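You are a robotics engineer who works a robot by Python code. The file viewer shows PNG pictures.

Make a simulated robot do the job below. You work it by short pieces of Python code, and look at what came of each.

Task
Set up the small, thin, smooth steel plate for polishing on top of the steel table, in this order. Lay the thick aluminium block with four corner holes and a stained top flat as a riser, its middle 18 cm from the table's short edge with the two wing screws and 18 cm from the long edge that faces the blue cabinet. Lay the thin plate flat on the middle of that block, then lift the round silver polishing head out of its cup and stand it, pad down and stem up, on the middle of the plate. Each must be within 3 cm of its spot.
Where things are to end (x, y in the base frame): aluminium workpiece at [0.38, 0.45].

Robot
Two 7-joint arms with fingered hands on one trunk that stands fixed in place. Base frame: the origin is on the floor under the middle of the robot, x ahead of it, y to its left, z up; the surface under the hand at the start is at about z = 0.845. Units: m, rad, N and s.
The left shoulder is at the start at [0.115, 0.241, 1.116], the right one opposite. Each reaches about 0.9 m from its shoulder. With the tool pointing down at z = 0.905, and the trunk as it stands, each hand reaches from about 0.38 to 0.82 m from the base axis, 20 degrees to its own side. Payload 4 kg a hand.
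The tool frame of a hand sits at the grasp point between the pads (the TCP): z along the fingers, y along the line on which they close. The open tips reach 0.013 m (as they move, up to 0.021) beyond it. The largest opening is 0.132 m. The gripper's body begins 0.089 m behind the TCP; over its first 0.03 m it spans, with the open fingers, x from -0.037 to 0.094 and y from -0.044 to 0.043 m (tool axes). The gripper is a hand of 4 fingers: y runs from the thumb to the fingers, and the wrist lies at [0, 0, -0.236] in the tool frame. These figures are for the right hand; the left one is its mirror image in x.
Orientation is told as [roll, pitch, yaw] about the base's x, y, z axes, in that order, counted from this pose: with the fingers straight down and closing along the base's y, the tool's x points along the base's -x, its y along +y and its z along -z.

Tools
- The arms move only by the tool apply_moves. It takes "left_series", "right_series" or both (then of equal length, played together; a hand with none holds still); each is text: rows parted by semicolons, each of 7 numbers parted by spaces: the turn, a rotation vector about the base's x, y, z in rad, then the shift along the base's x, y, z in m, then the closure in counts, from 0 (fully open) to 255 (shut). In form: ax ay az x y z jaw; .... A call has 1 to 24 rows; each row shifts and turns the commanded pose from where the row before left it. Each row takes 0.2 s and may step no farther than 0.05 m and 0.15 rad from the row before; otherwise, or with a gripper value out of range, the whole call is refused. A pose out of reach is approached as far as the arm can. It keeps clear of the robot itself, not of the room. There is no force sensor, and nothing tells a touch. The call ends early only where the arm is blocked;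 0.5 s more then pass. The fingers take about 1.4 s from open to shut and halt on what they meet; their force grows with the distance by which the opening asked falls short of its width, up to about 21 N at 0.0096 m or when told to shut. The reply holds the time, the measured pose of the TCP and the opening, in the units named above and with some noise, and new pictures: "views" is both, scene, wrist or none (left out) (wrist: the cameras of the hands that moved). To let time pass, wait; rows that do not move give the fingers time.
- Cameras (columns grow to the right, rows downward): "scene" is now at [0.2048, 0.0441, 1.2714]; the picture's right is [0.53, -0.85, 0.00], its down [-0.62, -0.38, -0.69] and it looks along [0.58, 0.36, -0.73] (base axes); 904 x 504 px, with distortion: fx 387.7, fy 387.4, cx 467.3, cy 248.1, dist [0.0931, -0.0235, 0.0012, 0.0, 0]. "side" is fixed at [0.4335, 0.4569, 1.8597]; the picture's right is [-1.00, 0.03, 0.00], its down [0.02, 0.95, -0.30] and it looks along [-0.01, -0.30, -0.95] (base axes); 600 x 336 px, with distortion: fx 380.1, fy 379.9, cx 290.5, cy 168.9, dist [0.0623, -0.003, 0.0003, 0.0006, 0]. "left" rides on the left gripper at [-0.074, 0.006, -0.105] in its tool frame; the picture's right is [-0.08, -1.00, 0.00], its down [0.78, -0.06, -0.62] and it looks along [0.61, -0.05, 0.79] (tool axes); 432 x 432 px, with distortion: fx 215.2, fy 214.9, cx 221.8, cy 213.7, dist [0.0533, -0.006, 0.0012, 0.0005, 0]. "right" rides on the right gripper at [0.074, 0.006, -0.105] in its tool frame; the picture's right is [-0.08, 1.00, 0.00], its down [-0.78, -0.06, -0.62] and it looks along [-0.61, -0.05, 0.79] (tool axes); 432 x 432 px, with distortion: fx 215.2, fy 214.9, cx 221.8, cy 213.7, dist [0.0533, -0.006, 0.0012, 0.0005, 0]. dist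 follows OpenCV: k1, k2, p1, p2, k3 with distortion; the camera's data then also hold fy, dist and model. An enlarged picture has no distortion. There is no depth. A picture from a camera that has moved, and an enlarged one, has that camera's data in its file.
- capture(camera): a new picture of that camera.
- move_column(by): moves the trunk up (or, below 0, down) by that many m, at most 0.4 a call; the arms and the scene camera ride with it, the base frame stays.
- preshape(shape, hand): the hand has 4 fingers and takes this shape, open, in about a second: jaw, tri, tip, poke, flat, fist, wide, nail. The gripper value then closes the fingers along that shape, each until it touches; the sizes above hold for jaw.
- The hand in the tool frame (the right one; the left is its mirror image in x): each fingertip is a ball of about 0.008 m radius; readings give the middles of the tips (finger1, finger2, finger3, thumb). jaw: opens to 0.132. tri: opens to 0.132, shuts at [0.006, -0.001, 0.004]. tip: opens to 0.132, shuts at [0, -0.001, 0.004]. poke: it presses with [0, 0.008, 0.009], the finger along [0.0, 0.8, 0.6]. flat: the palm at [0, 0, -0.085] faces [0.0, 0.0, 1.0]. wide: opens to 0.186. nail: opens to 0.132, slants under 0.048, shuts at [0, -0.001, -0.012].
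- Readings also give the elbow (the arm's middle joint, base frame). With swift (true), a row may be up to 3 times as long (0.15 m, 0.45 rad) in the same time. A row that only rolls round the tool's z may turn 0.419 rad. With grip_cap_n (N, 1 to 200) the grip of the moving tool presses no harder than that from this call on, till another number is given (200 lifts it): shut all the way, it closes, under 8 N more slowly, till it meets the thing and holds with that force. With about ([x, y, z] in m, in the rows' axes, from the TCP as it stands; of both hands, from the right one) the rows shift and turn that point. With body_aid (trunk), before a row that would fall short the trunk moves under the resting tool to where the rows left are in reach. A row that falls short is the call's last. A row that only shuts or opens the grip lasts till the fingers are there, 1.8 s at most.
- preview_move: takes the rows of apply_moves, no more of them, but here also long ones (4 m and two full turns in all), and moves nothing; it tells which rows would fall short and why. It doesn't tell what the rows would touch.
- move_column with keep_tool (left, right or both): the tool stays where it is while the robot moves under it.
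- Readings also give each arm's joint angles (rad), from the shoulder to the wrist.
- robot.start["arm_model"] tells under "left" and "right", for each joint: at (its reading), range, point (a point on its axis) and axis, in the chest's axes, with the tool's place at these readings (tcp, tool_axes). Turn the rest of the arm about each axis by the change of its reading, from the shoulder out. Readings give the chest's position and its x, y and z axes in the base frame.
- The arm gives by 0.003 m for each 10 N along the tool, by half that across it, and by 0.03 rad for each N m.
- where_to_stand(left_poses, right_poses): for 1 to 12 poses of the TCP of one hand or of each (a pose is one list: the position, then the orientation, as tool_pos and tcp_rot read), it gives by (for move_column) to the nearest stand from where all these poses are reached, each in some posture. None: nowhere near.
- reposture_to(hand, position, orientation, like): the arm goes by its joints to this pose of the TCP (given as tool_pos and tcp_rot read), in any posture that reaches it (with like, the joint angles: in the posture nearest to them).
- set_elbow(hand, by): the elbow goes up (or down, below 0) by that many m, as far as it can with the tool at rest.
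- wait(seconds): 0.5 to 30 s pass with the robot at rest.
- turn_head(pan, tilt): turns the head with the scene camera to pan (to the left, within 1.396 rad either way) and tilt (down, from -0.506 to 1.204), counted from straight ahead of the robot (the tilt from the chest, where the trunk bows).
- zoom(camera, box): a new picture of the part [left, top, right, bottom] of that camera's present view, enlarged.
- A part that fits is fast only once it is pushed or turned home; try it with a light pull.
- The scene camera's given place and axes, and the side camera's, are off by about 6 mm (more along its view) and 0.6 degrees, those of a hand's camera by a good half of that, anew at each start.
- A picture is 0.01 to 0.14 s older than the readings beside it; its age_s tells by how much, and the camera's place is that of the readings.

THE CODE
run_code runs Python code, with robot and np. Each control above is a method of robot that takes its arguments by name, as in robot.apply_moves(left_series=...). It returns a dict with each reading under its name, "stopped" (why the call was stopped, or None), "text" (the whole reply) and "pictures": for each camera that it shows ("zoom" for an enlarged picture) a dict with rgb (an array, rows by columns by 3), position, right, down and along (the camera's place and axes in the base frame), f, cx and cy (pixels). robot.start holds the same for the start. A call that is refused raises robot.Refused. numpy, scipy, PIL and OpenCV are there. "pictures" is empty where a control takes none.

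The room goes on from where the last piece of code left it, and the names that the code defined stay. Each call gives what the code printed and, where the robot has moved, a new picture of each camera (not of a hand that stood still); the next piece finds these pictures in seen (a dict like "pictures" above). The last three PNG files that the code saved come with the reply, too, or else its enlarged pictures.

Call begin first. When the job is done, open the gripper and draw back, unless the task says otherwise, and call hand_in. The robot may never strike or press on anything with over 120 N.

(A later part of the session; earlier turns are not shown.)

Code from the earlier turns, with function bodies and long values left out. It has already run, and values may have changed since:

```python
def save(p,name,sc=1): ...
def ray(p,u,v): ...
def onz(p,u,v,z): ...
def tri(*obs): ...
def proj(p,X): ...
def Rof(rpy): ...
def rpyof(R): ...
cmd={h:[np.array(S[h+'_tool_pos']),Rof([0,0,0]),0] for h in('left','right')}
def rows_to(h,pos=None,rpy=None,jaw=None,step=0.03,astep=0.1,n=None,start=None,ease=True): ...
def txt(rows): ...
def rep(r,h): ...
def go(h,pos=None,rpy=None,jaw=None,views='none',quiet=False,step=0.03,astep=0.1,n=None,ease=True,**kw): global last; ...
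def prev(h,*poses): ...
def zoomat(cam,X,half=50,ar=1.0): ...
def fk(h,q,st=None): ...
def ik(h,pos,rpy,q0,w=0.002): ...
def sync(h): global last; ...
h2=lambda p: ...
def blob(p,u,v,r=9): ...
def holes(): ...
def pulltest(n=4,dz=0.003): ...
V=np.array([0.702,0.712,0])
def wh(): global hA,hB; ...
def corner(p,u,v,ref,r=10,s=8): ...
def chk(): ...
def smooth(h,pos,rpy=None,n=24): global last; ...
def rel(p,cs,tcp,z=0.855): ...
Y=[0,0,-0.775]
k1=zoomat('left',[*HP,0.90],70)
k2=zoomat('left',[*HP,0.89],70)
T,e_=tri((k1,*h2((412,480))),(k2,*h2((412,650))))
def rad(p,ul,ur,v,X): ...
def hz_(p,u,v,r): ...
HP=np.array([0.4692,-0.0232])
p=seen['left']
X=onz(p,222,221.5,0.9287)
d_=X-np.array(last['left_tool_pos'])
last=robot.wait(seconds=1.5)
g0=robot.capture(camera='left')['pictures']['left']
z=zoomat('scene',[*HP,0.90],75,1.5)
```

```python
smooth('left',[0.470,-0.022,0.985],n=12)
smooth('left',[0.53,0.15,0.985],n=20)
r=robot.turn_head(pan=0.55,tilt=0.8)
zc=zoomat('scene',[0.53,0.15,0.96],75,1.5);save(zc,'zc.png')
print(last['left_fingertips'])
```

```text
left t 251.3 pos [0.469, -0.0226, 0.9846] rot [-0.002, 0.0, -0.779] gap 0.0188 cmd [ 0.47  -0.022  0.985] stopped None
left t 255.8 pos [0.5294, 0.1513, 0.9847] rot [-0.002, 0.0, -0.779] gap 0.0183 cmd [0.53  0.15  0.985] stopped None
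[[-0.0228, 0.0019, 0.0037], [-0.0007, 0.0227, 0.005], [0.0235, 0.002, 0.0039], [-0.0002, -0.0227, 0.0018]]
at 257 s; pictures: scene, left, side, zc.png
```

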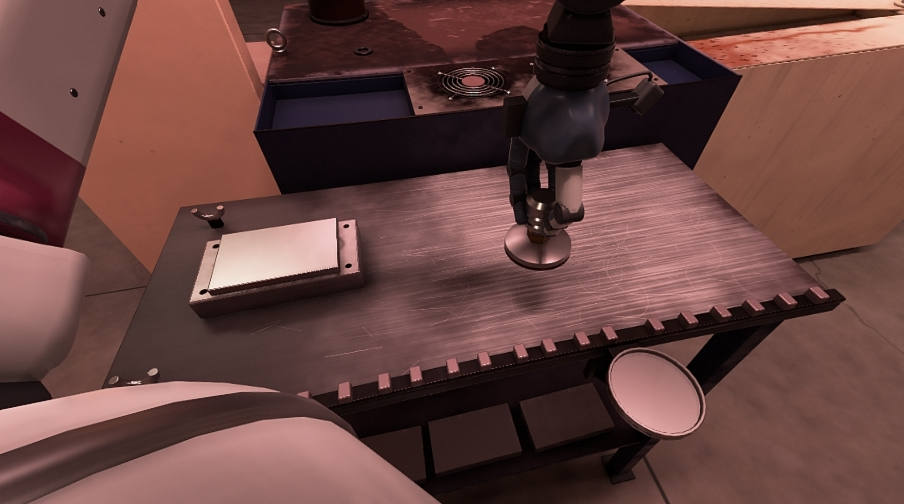

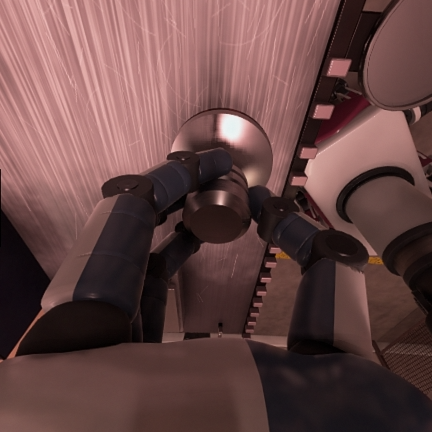

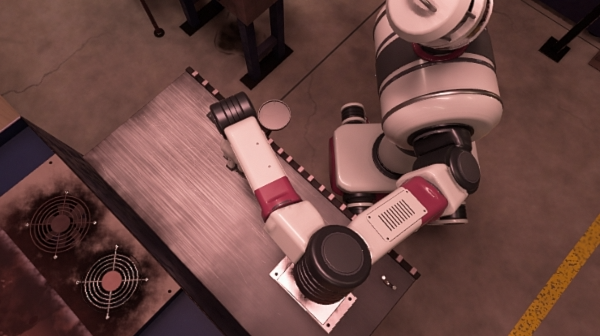

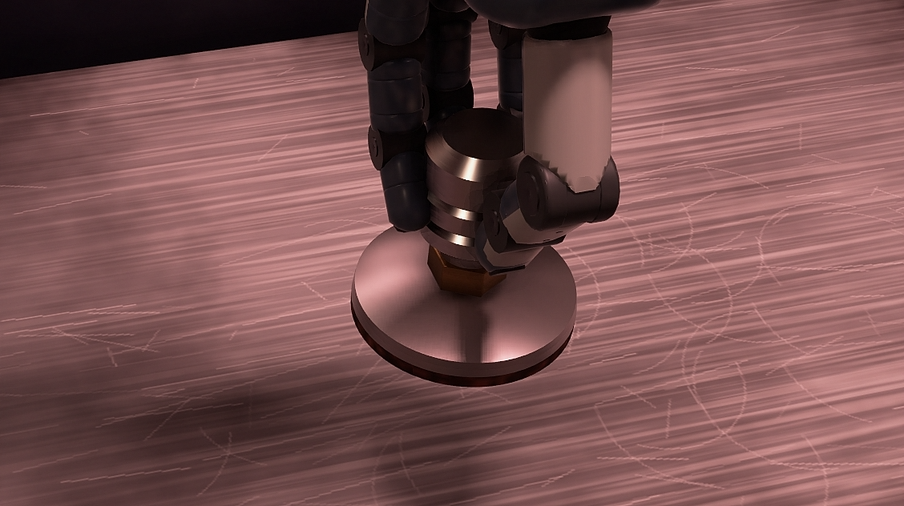

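```python
O=[0.025,0,-0.775]
smooth('left',[0.48,0.32,0.985],O,n=18)
smooth('left',[0.3808,0.4512,0.985],O,n=22)
smooth('left',[0.3808,0.4512,0.962],O,n=8)
zc=zoomat('scene',[0.38,0.451,0.92],70,1.6);save(zc,'zc.png')
```

```text
left t 261.2 pos [0.4814, 0.3193, 0.9845] rot [0.025, 0.005, -0.78] gap 0.0179 cmd [0.48  0.32  0.985] stopped None
left t 266.0 pos [0.3812, 0.4511, 0.983] rot [0.025, 0.005, -0.78] gap 0.0179 cmd [0.3808 0.4512 0.985 ] stopped None
left t 267.9 pos [0.3818, 0.45, 0.961] rot [0.025, 0.005, -0.78] gap 0.0179 cmd [0.3808 0.4512 0.962 ] stopped None
at 268 s; pictures: scene, left, side, zc.png
```

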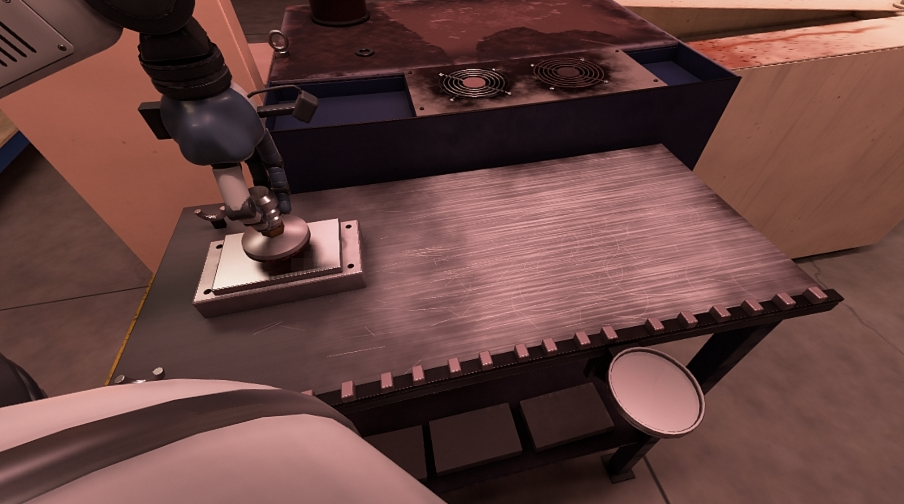

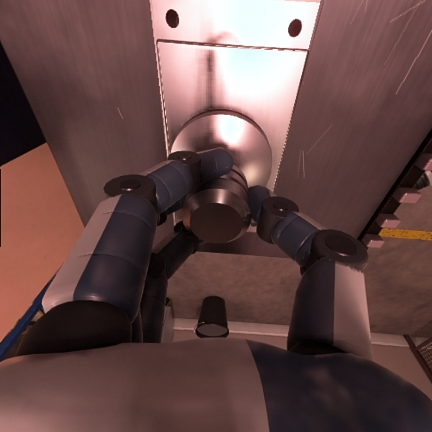

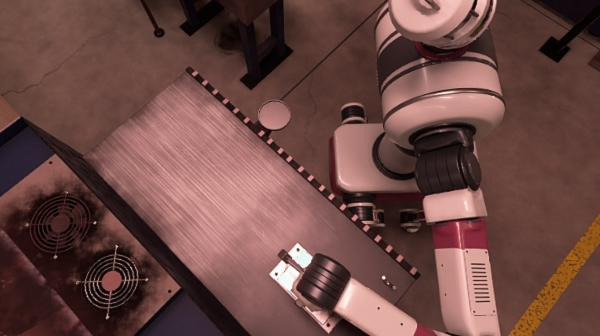

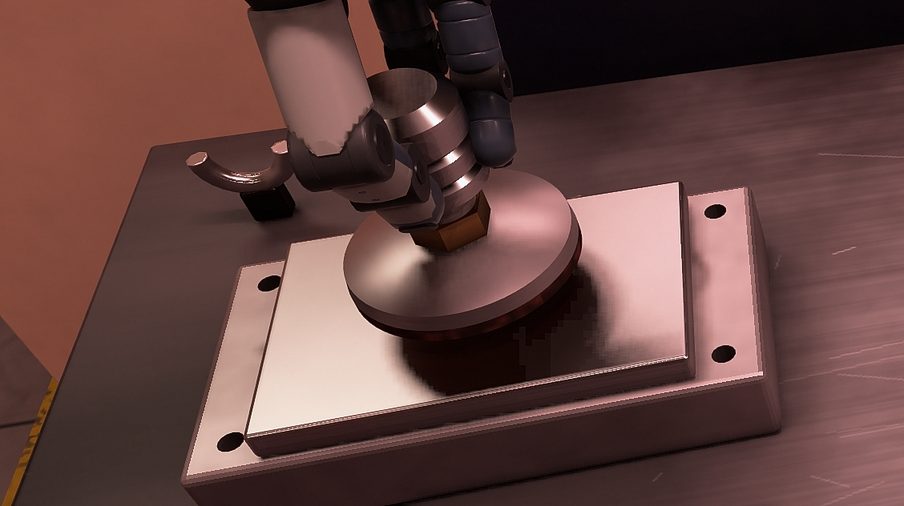

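```python
smooth('left',[0.3792,0.4508,0.954],O,n=4)
for k in range(5):
    z0=last['left_tool_pos'][2]
    go('left',cmd['left'][0]-[0,0,0.002],n=1,quiet=True);last=robot.wait(seconds=0.5);rep(last,'left')
    if last['left_tool_pos'][2]-cmd['left'][0][2]>0.0015: break
zc=zoomat('scene',[0.38,0.451,0.92],70,1.6);save(zc,'zc.png')
```

```text
left t 269.2 pos [0.38, 0.4506, 0.9537] rot [0.025, 0.004, -0.78] gap 0.0161 cmd [0.3792 0.4508 0.954 ] stopped None
left t 270.1 pos [0.3807, 0.4506, 0.9517] rot [0.025, 0.005, -0.78] gap 0.0161 cmd [0.3792 0.4508 0.952 ] stopped None
left t 271.1 pos [0.3803, 0.4511, 0.9499] rot [0.025, 0.005, -0.78] gap 0.0162 cmd [0.3792 0.4508 0.95  ] stopped None
left t 272.0 pos [0.3802, 0.4519, 0.9475] rot [0.025, 0.004, -0.78] gap 0.0162 cmd [0.3792 0.4508 0.948 ] stopped None
left t 273.2 pos [0.3805, 0.4503, 0.9478] rot [0.025, 0.005, -0.78] gap 0.0162 cmd [0.3792 0.4508 0.946 ] stopped None
at 273 s; pictures: scene, left, side, zc.png
```

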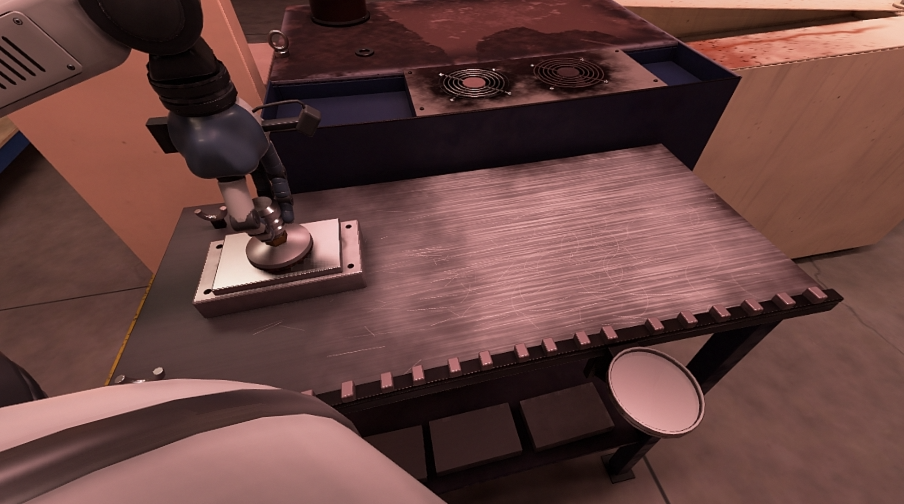

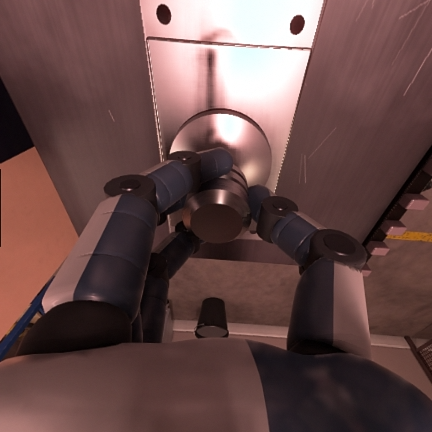

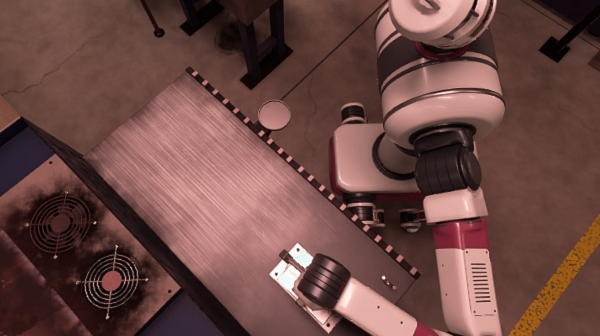

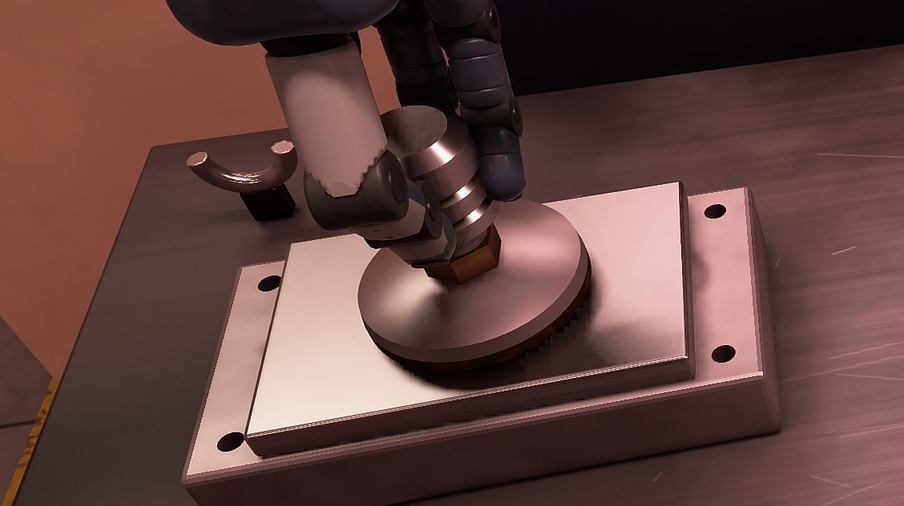

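```python
go('left',jaw=170,n=1)
go('left',jaw=40,n=1);print(last['left_fingertips'])
go('left',cmd['left'][0]+[0,0,0.09],step=0.012)
sync('left')
go('left',[0.41,0.42,1.06],[0,0,-0.775],jaw=0)
robot.wait(seconds=1)
f1=zoomat('left',[0.38,0.451,0.90],90);save(f1,'f1.png',2)
go('left',[0.56,0.20,1.10],[0,0,-0.775])
robot.wait(seconds=2)
f2=zoomat('scene',[0.38,0.451,0.91],75,1.6);save(f2,'f2.png')
f3=zoomat('side',[0.38,0.451,0.90],48,1.75);save(f3,'f3.png',1.5)
```

```text
left t 274.7 pos [0.3794, 0.4507, 0.946] rot [0.027, 0.006, -0.782] gap 0.0493 cmd [0.3792 0.4508 0.946 ] stopped None
left t 275.9 pos [0.3793, 0.4505, 0.9462] rot [0.027, 0.006, -0.782] gap 0.1115 cmd [0.3792 0.4508 0.946 ] stopped None
[[-0.0231, 0.0632, 0.0051], [-0.0005, 0.0628, 0.0048], [0.022, 0.0634, 0.0056], [-0.0002, -0.0655, 0.004]]
left t 279.9 pos [0.3799, 0.4502, 1.0356] rot [0.024, 0.005, -0.78] gap 0.1119 cmd [0.3792 0.4508 1.036 ] stopped None
left t 281.3 pos [0.4093, 0.4202, 1.0581] rot [0.001, -0.002, -0.773] gap 0.1318 cmd [0.41 0.42 1.06] stopped None
left t 285.0 pos [0.5592, 0.1996, 1.0992] rot [0.004, 0.002, -0.775] gap 0.1318 cmd [0.56 0.2  1.1 ] stopped None
at 287 s; pictures: scene, left, side, f1.png, f2.png, f3.png
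```

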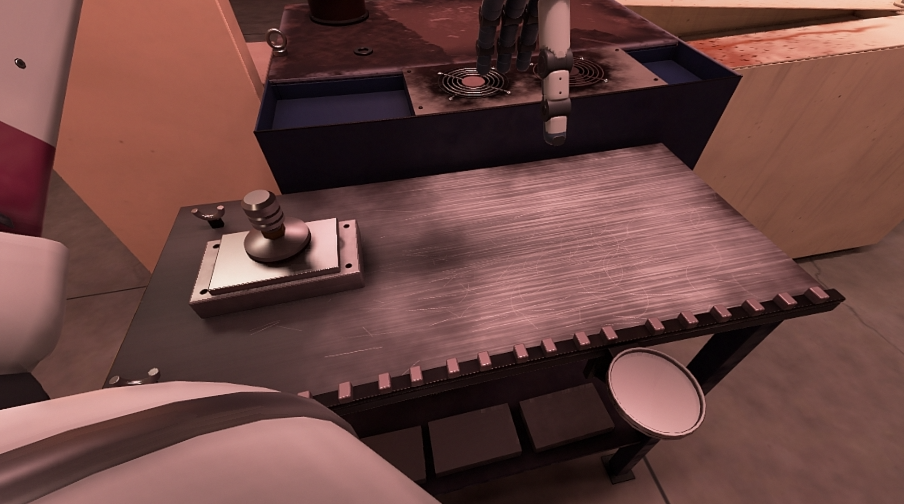

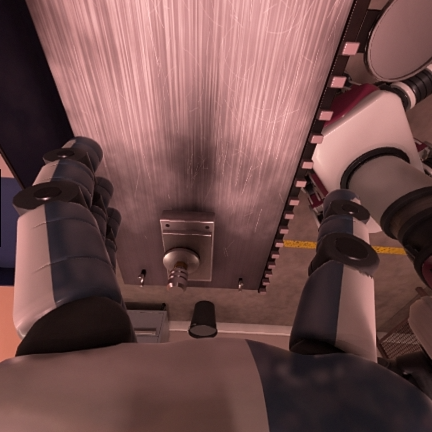

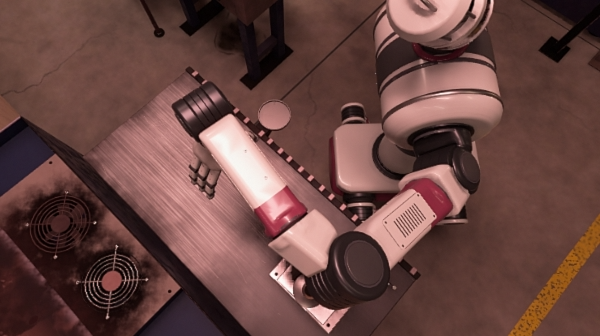

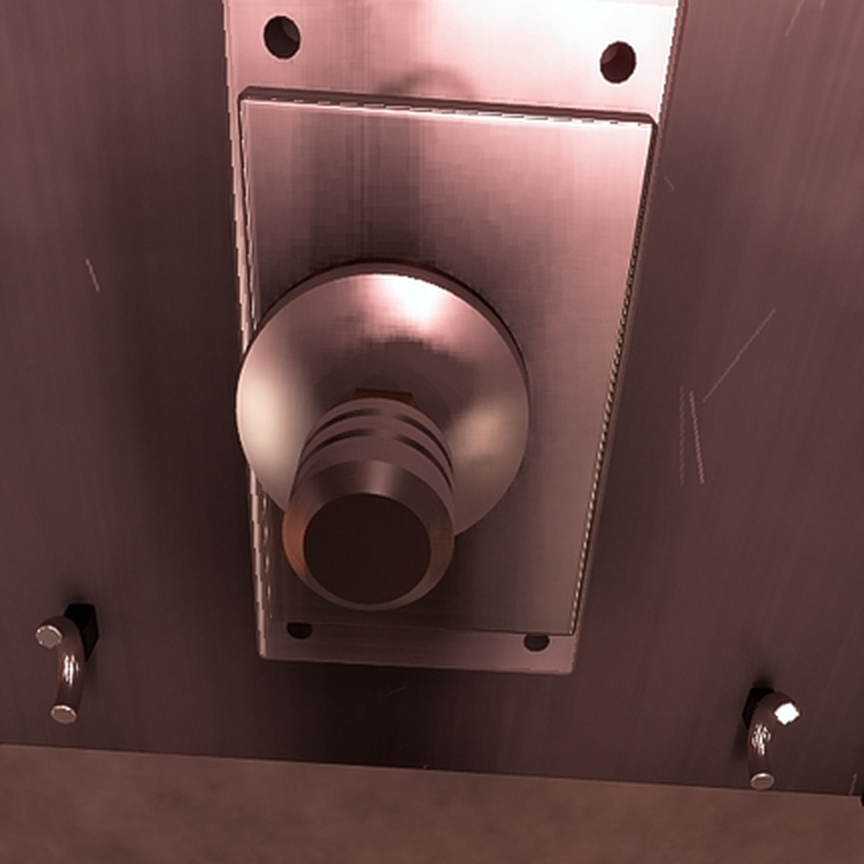

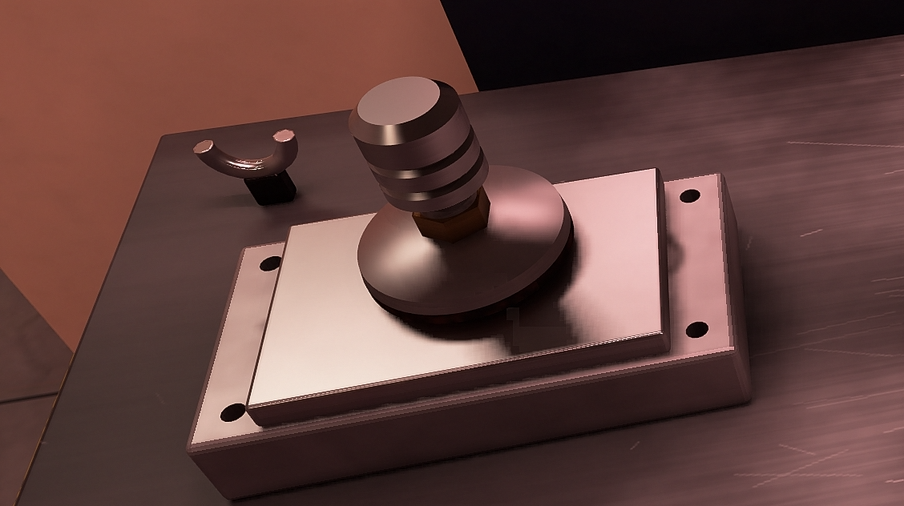

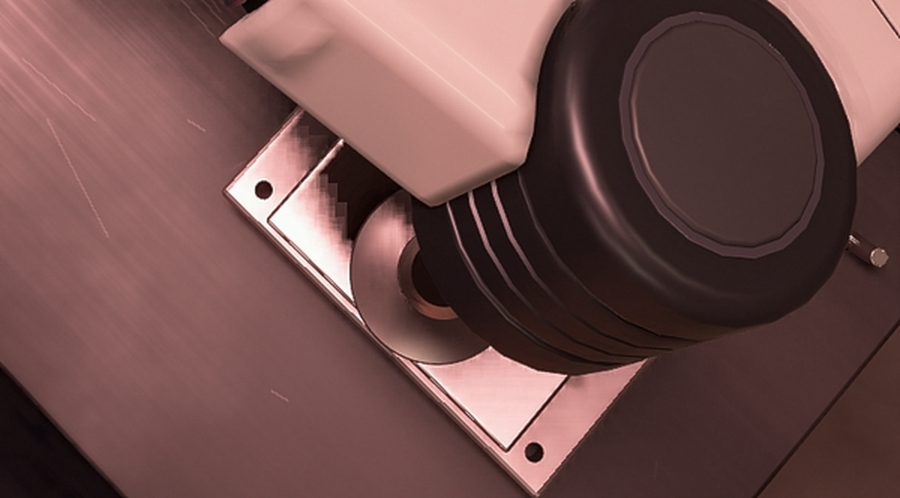

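```python
PC=np.mean([onz(f1,*h2(x),0.890) for x in [(273,621),(242,100),(654,124),(572,634)]],0)
HT=onz(f1,*h2((367,545)),0.9287+0.038);HD=onz(f1,*h2((383,412)),0.901)
print('plate',PC,'head top',HT,'disc',HD,tri((f1,*h2((367,545))),(f2,399,101)))
HN=HT[:2]
go('left',[0.45,0.37,1.05],Y,jaw=90)
go('left',[*HN,1.03],Y)
sync('left')
go('left',[*HN,0.951],Y,step=0.012)
last=robot.wait(seconds=0.5);rep(last,'left')
```

```text
plate [0.3813 0.4506 0.89  ] head top [0.3919 0.4591 0.9667] disc [0.3931 0.4581 0.901 ] (array([0.3942, 0.4564, 0.9736]), [0.0005, 0.0005])
left t 289.1 pos [0.449, 0.3683, 1.0515] rot [0.004, -0.002, -0.775] gap 0.0838 cmd [0.45 0.37 1.05] stopped None
left t 290.9 pos [0.3918, 0.4581, 1.0311] rot [0.004, 0.0, -0.775] gap 0.0839 cmd [0.3919 0.4591 1.03  ] stopped None
left t 293.7 pos [0.3912, 0.4601, 0.9488] rot [0.004, 0.0, -0.775] gap 0.0839 cmd [0.3919 0.4591 0.951 ] stopped None
left t 294.2 pos [0.3914, 0.4602, 0.9488] rot [0.004, 0.0, -0.775] gap 0.0839 cmd [0.3919 0.4591 0.951 ] stopped None
at 294 s; pictures: scene, left, side
```

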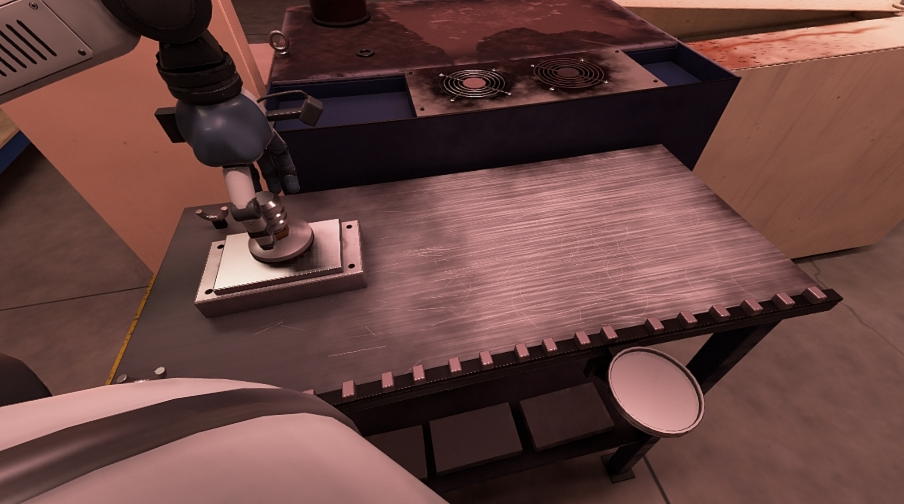

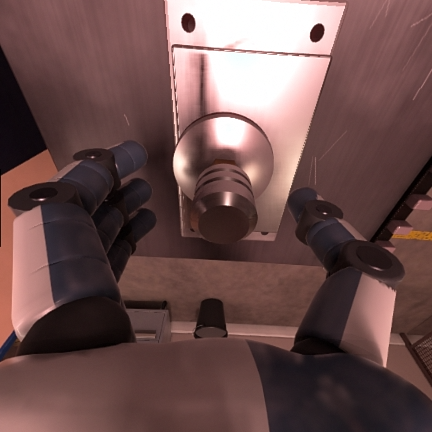

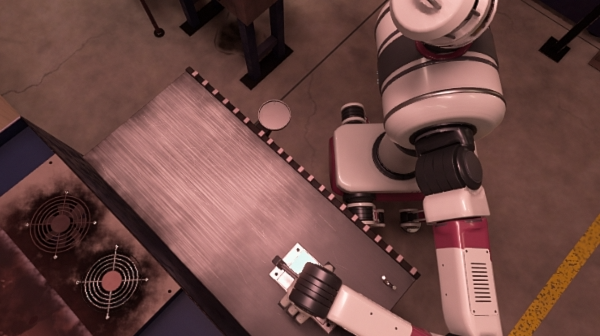

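```python
go('left',cmd['left'][0]-0.002*V,n=1)
go('left',jaw=208,n=1);last=robot.wait(seconds=1.0);rep(last,'left');print(last['left_fingertips'])
g1=robot.capture(camera='left')['pictures']['left'];save(g1,'g1.png',2)
smooth('left',cmd['left'][0]+[0,0,0.006],n=5);print(last['left_fingertips'])
zc=zoomat('scene',[0.38,0.451,0.92],70,1.6);save(zc,'zc.png')
```

```text
left t 294.6 pos [0.3905, 0.4574, 0.9497] rot [0.004, 0.0, -0.775] gap 0.0839 cmd [0.3905 0.4577 0.951 ] stopped None
left t 296.5 pos [0.3905, 0.4572, 0.9498] rot [0.0, 0.003, -0.775] gap 0.0268 cmd [0.3905 0.4577 0.951 ] stopped None
left t 297.5 pos [0.3908, 0.4575, 0.95] rot [-0.002, 0.002, -0.775] gap 0.0271 cmd [0.3905 0.4577 0.951 ] stopped None
[[-0.0238, 0.015, 0.0035], [0.0003, 0.0229, 0.0065], [0.0229, 0.0154, 0.0043], [0.0, -0.025, 0.0033]]
left t 298.9 pos [0.3901, 0.4593, 0.9557] rot [-0.003, 0.001, -0.778] gap 0.0262 cmd [0.3905 0.4577 0.957 ] stopped None
[[-0.0225, 0.0157, 0.0042], [-0.0003, 0.0223, 0.0051], [0.0229, 0.0156, 0.0048], [0.0001, -0.0258, 0.0044]]
at 299 s; pictures: scene, left, side, g1.png, zc.png
```

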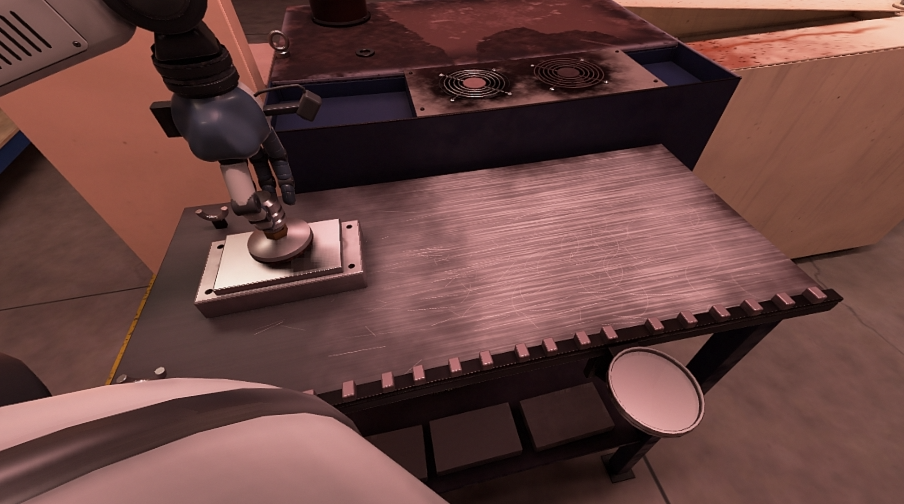

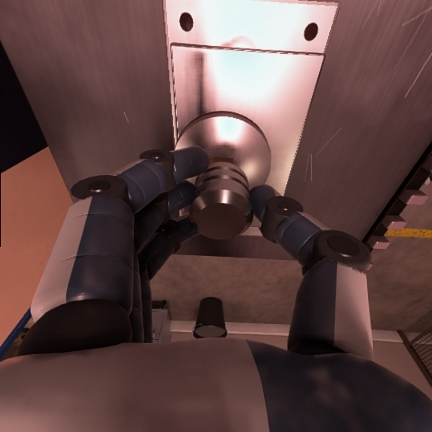

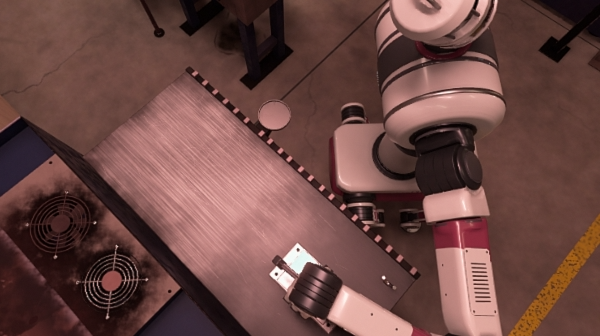

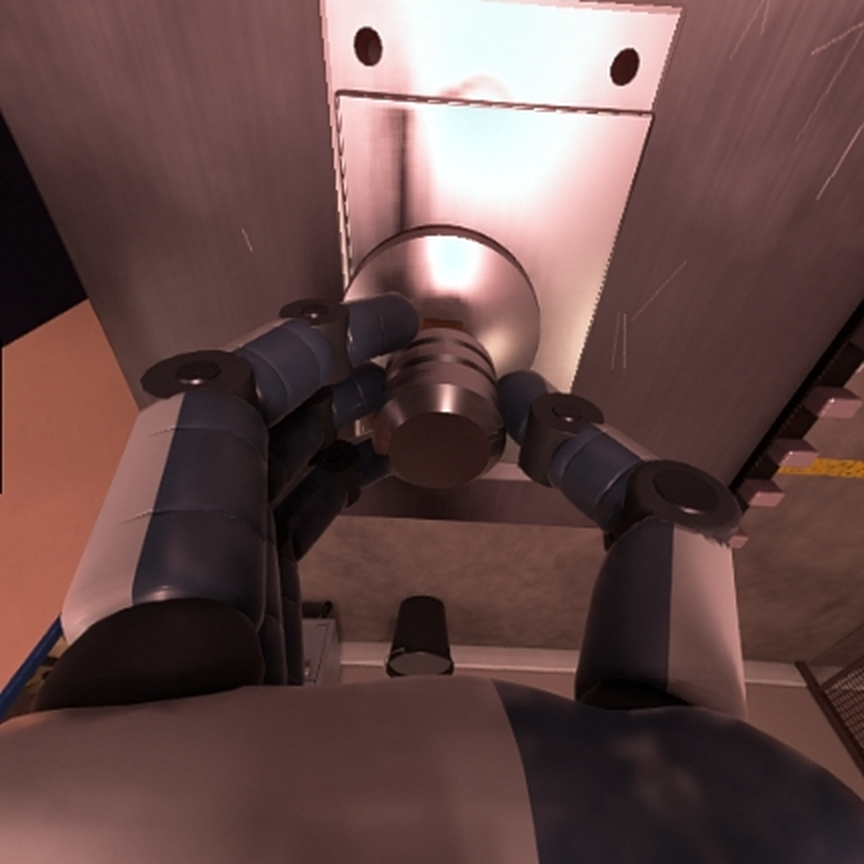

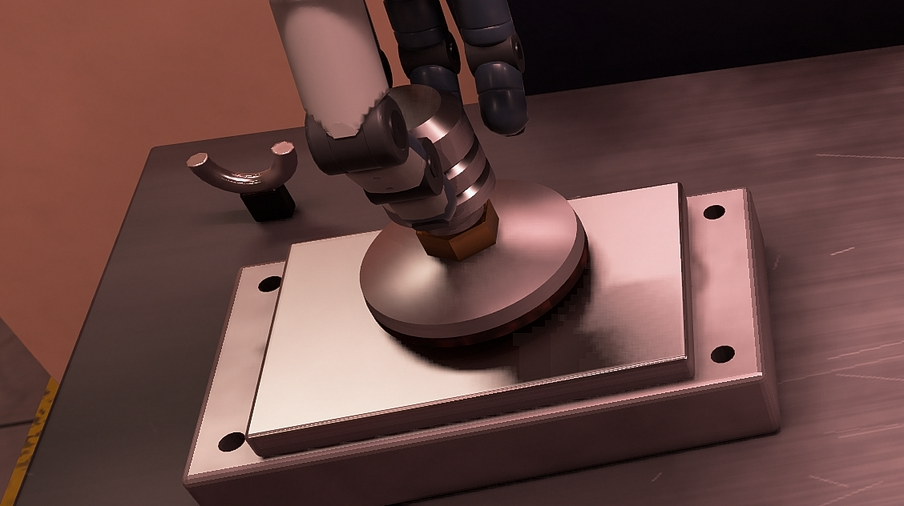

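```python
smooth('left',[0.3805,0.4498,0.957],n=6)
smooth('left',[0.3805,0.4498,0.9495],n=6)
last=robot.wait(seconds=0.5);rep(last,'left')
go('left',jaw=170,n=1)
go('left',jaw=40,n=1)
go('left',cmd['left'][0]+[0,0,0.09],step=0.012)
go('left',[0.41,0.42,1.06],Y,jaw=0)
robot.wait(seconds=1)
f1=zoomat('left',[0.38,0.451,0.90],100);save(f1,'f1.png',2)
go('left',[0.56,0.20,1.10],Y)
go('left',[0.58,0.05,1.08],Y)
robot.wait(seconds=2)
f2=zoomat('scene',[0.38,0.451,0.91],75,1.6);save(f2,'f2.png')
f3=zoomat('side',[0.38,0.451,0.90],48,1.75);save(f3,'f3.png',1.5)
```

```text
left t 300.6 pos [0.3809, 0.4496, 0.955] rot [-0.002, 0.001, -0.778] gap 0.0261 cmd [0.3805 0.4498 0.957 ] stopped None
left t 302.3 pos [0.3814, 0.4509, 0.9505] rot [-0.002, 0.002, -0.777] gap 0.0272 cmd [0.3805 0.4498 0.9495] stopped None
left t 302.8 pos [0.3811, 0.4508, 0.9503] rot [-0.003, 0.002, -0.777] gap 0.0255 cmd [0.3805 0.4498 0.9495] stopped None
left t 304.1 pos [0.3813, 0.4513, 0.949] rot [-0.004, 0.002, -0.775] gap 0.0438 cmd [0.3805 0.4498 0.9495] stopped None
left t 305.5 pos [0.3813, 0.4513, 0.949] rot [-0.002, 0.002, -0.775] gap 0.1099 cmd [0.3805 0.4498 0.9495] stopped None
left t 308.2 pos [0.3823, 0.4514, 1.0394] rot [-0.002, 0.0, -0.775] gap 0.1105 cmd [0.3805 0.4498 1.0395] stopped None
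left t 309.0 pos [0.4105, 0.4218, 1.0597] rot [-0.002, 0.003, -0.775] gap 0.1306 cmd [0.41 0.42 1.06] stopped None
left t 312.6 pos [0.5594, 0.198, 1.0976] rot [-0.002, 0.003, -0.775] gap 0.1309 cmd [0.56 0.2  1.1 ] stopped None
left t 314.6 pos [0.5785, 0.0512, 1.0776] rot [-0.002, 0.002, -0.775] gap 0.1309 cmd [0.58 0.05 1.08] stopped None
at 317 s; pictures: scene, left, side, f1.png, f2.png, f3.png
```

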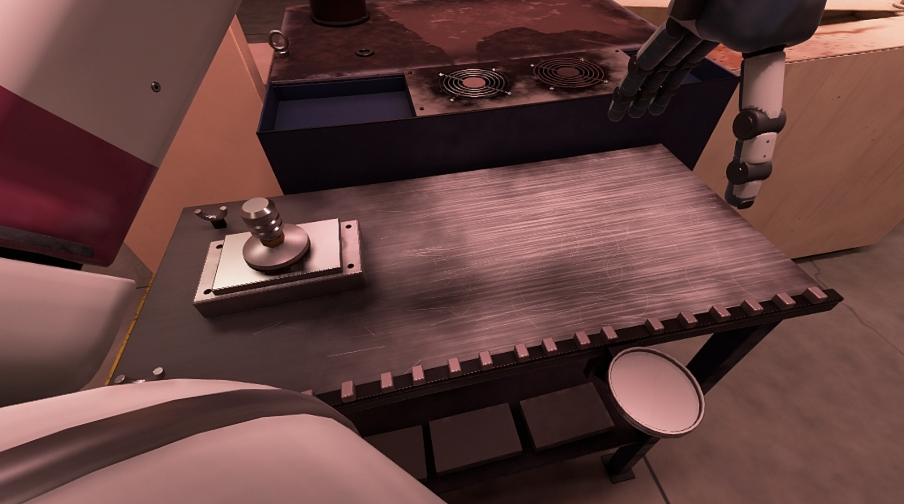

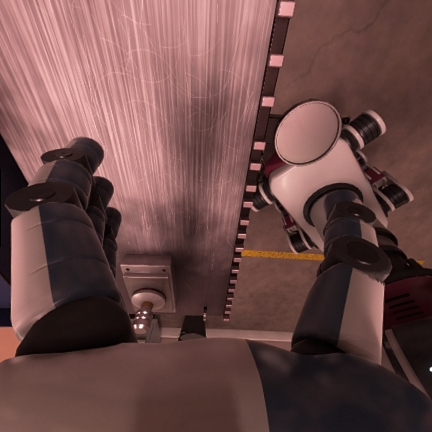

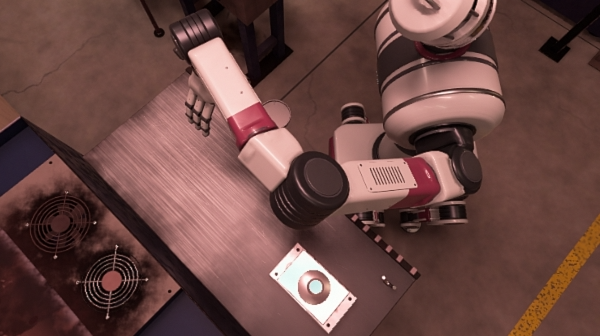

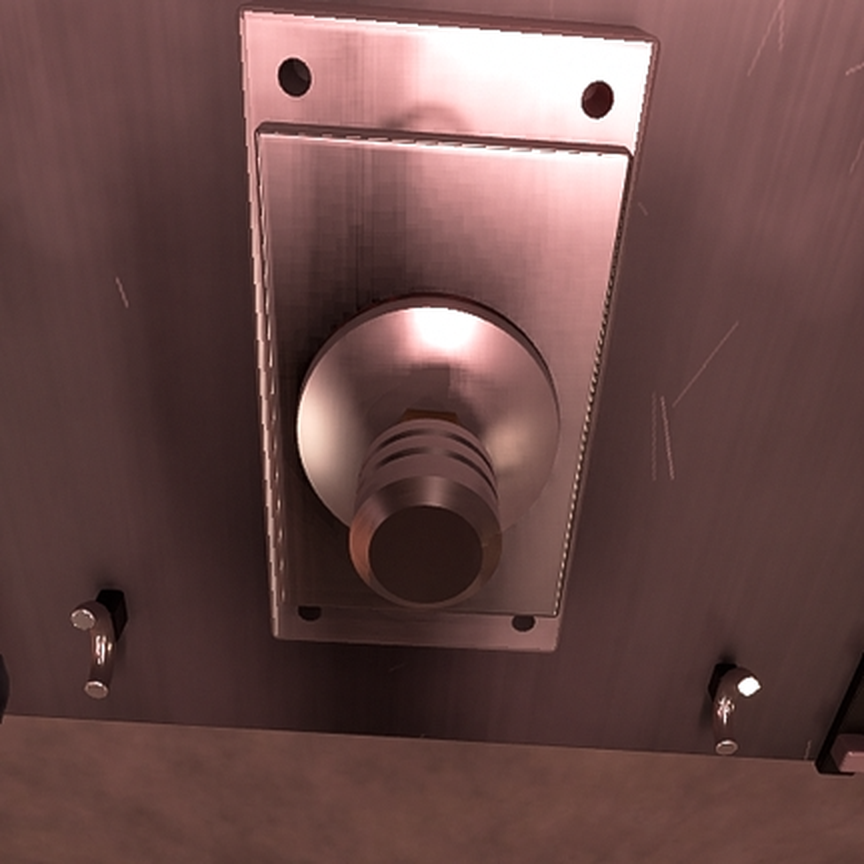

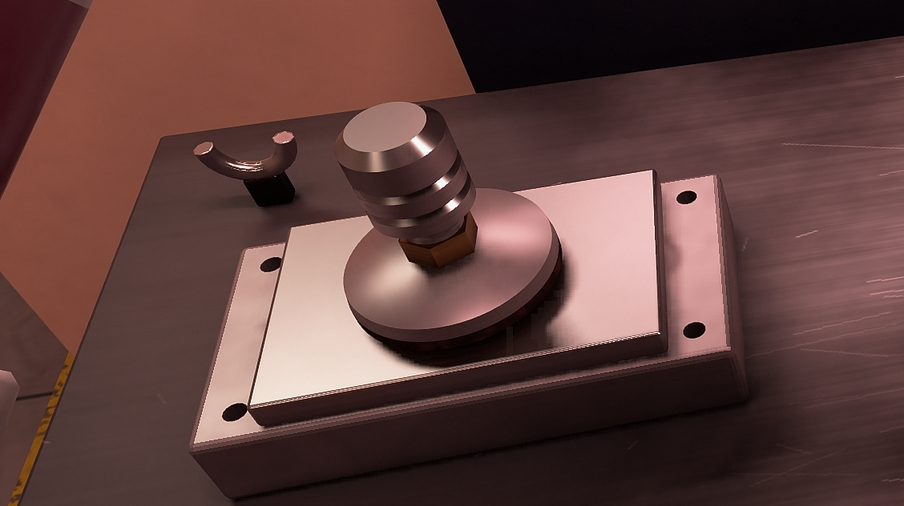

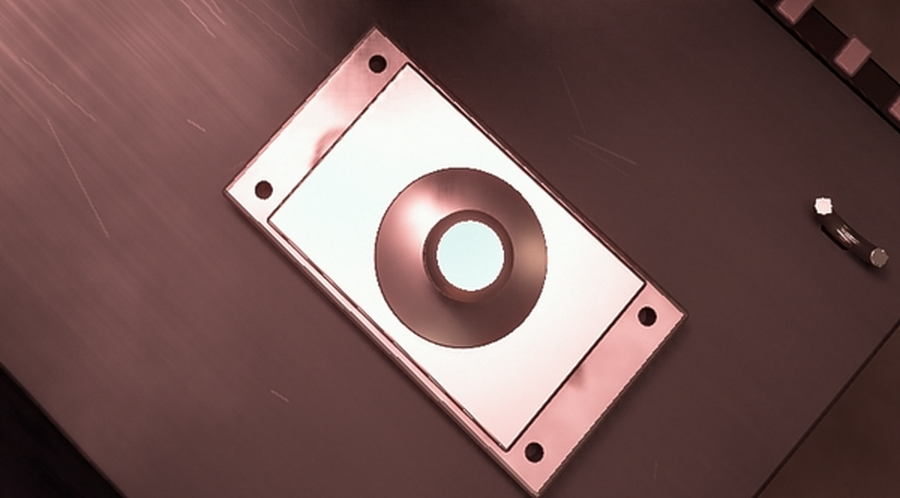

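```python
q=lambda x,z:onz(f3,x[0]/1.5,x[1]/1.5,z)
B=np.mean([q(x,0.88) for x in [(377,64),(263,189),(534,452),(647,316)]],0)
Pl=np.mean([q(x,0.892) for x in [(408,64),(269,220),(507,449),(644,286)]],0)
Hd=q((461,257),0.903)
def dl(X,a_,b_):
    a_,b_=q(a_,0.845)[:2],q(b_,0.845)[:2];t=(b_-a_)/np.linalg.norm(b_-a_);w=X[:2]-a_;return abs(t[0]*w[1]-t[1]*w[0])
print(B,Pl,Hd,'short edge',dl(B,(755,497),(899,322)),'long edge',dl(B,(0,362),(125,497)))
```

```text
[0.3794 0.4492 0.88  ] [0.3789 0.4492 0.892 ] [0.3772 0.4516 0.903 ] short edge 0.1778337280959129 long edge 0.1855537551637658
at 317 s; pictures: none, as the robot has not moved
```

Request:
hand_in()

```text
Handed in.
```

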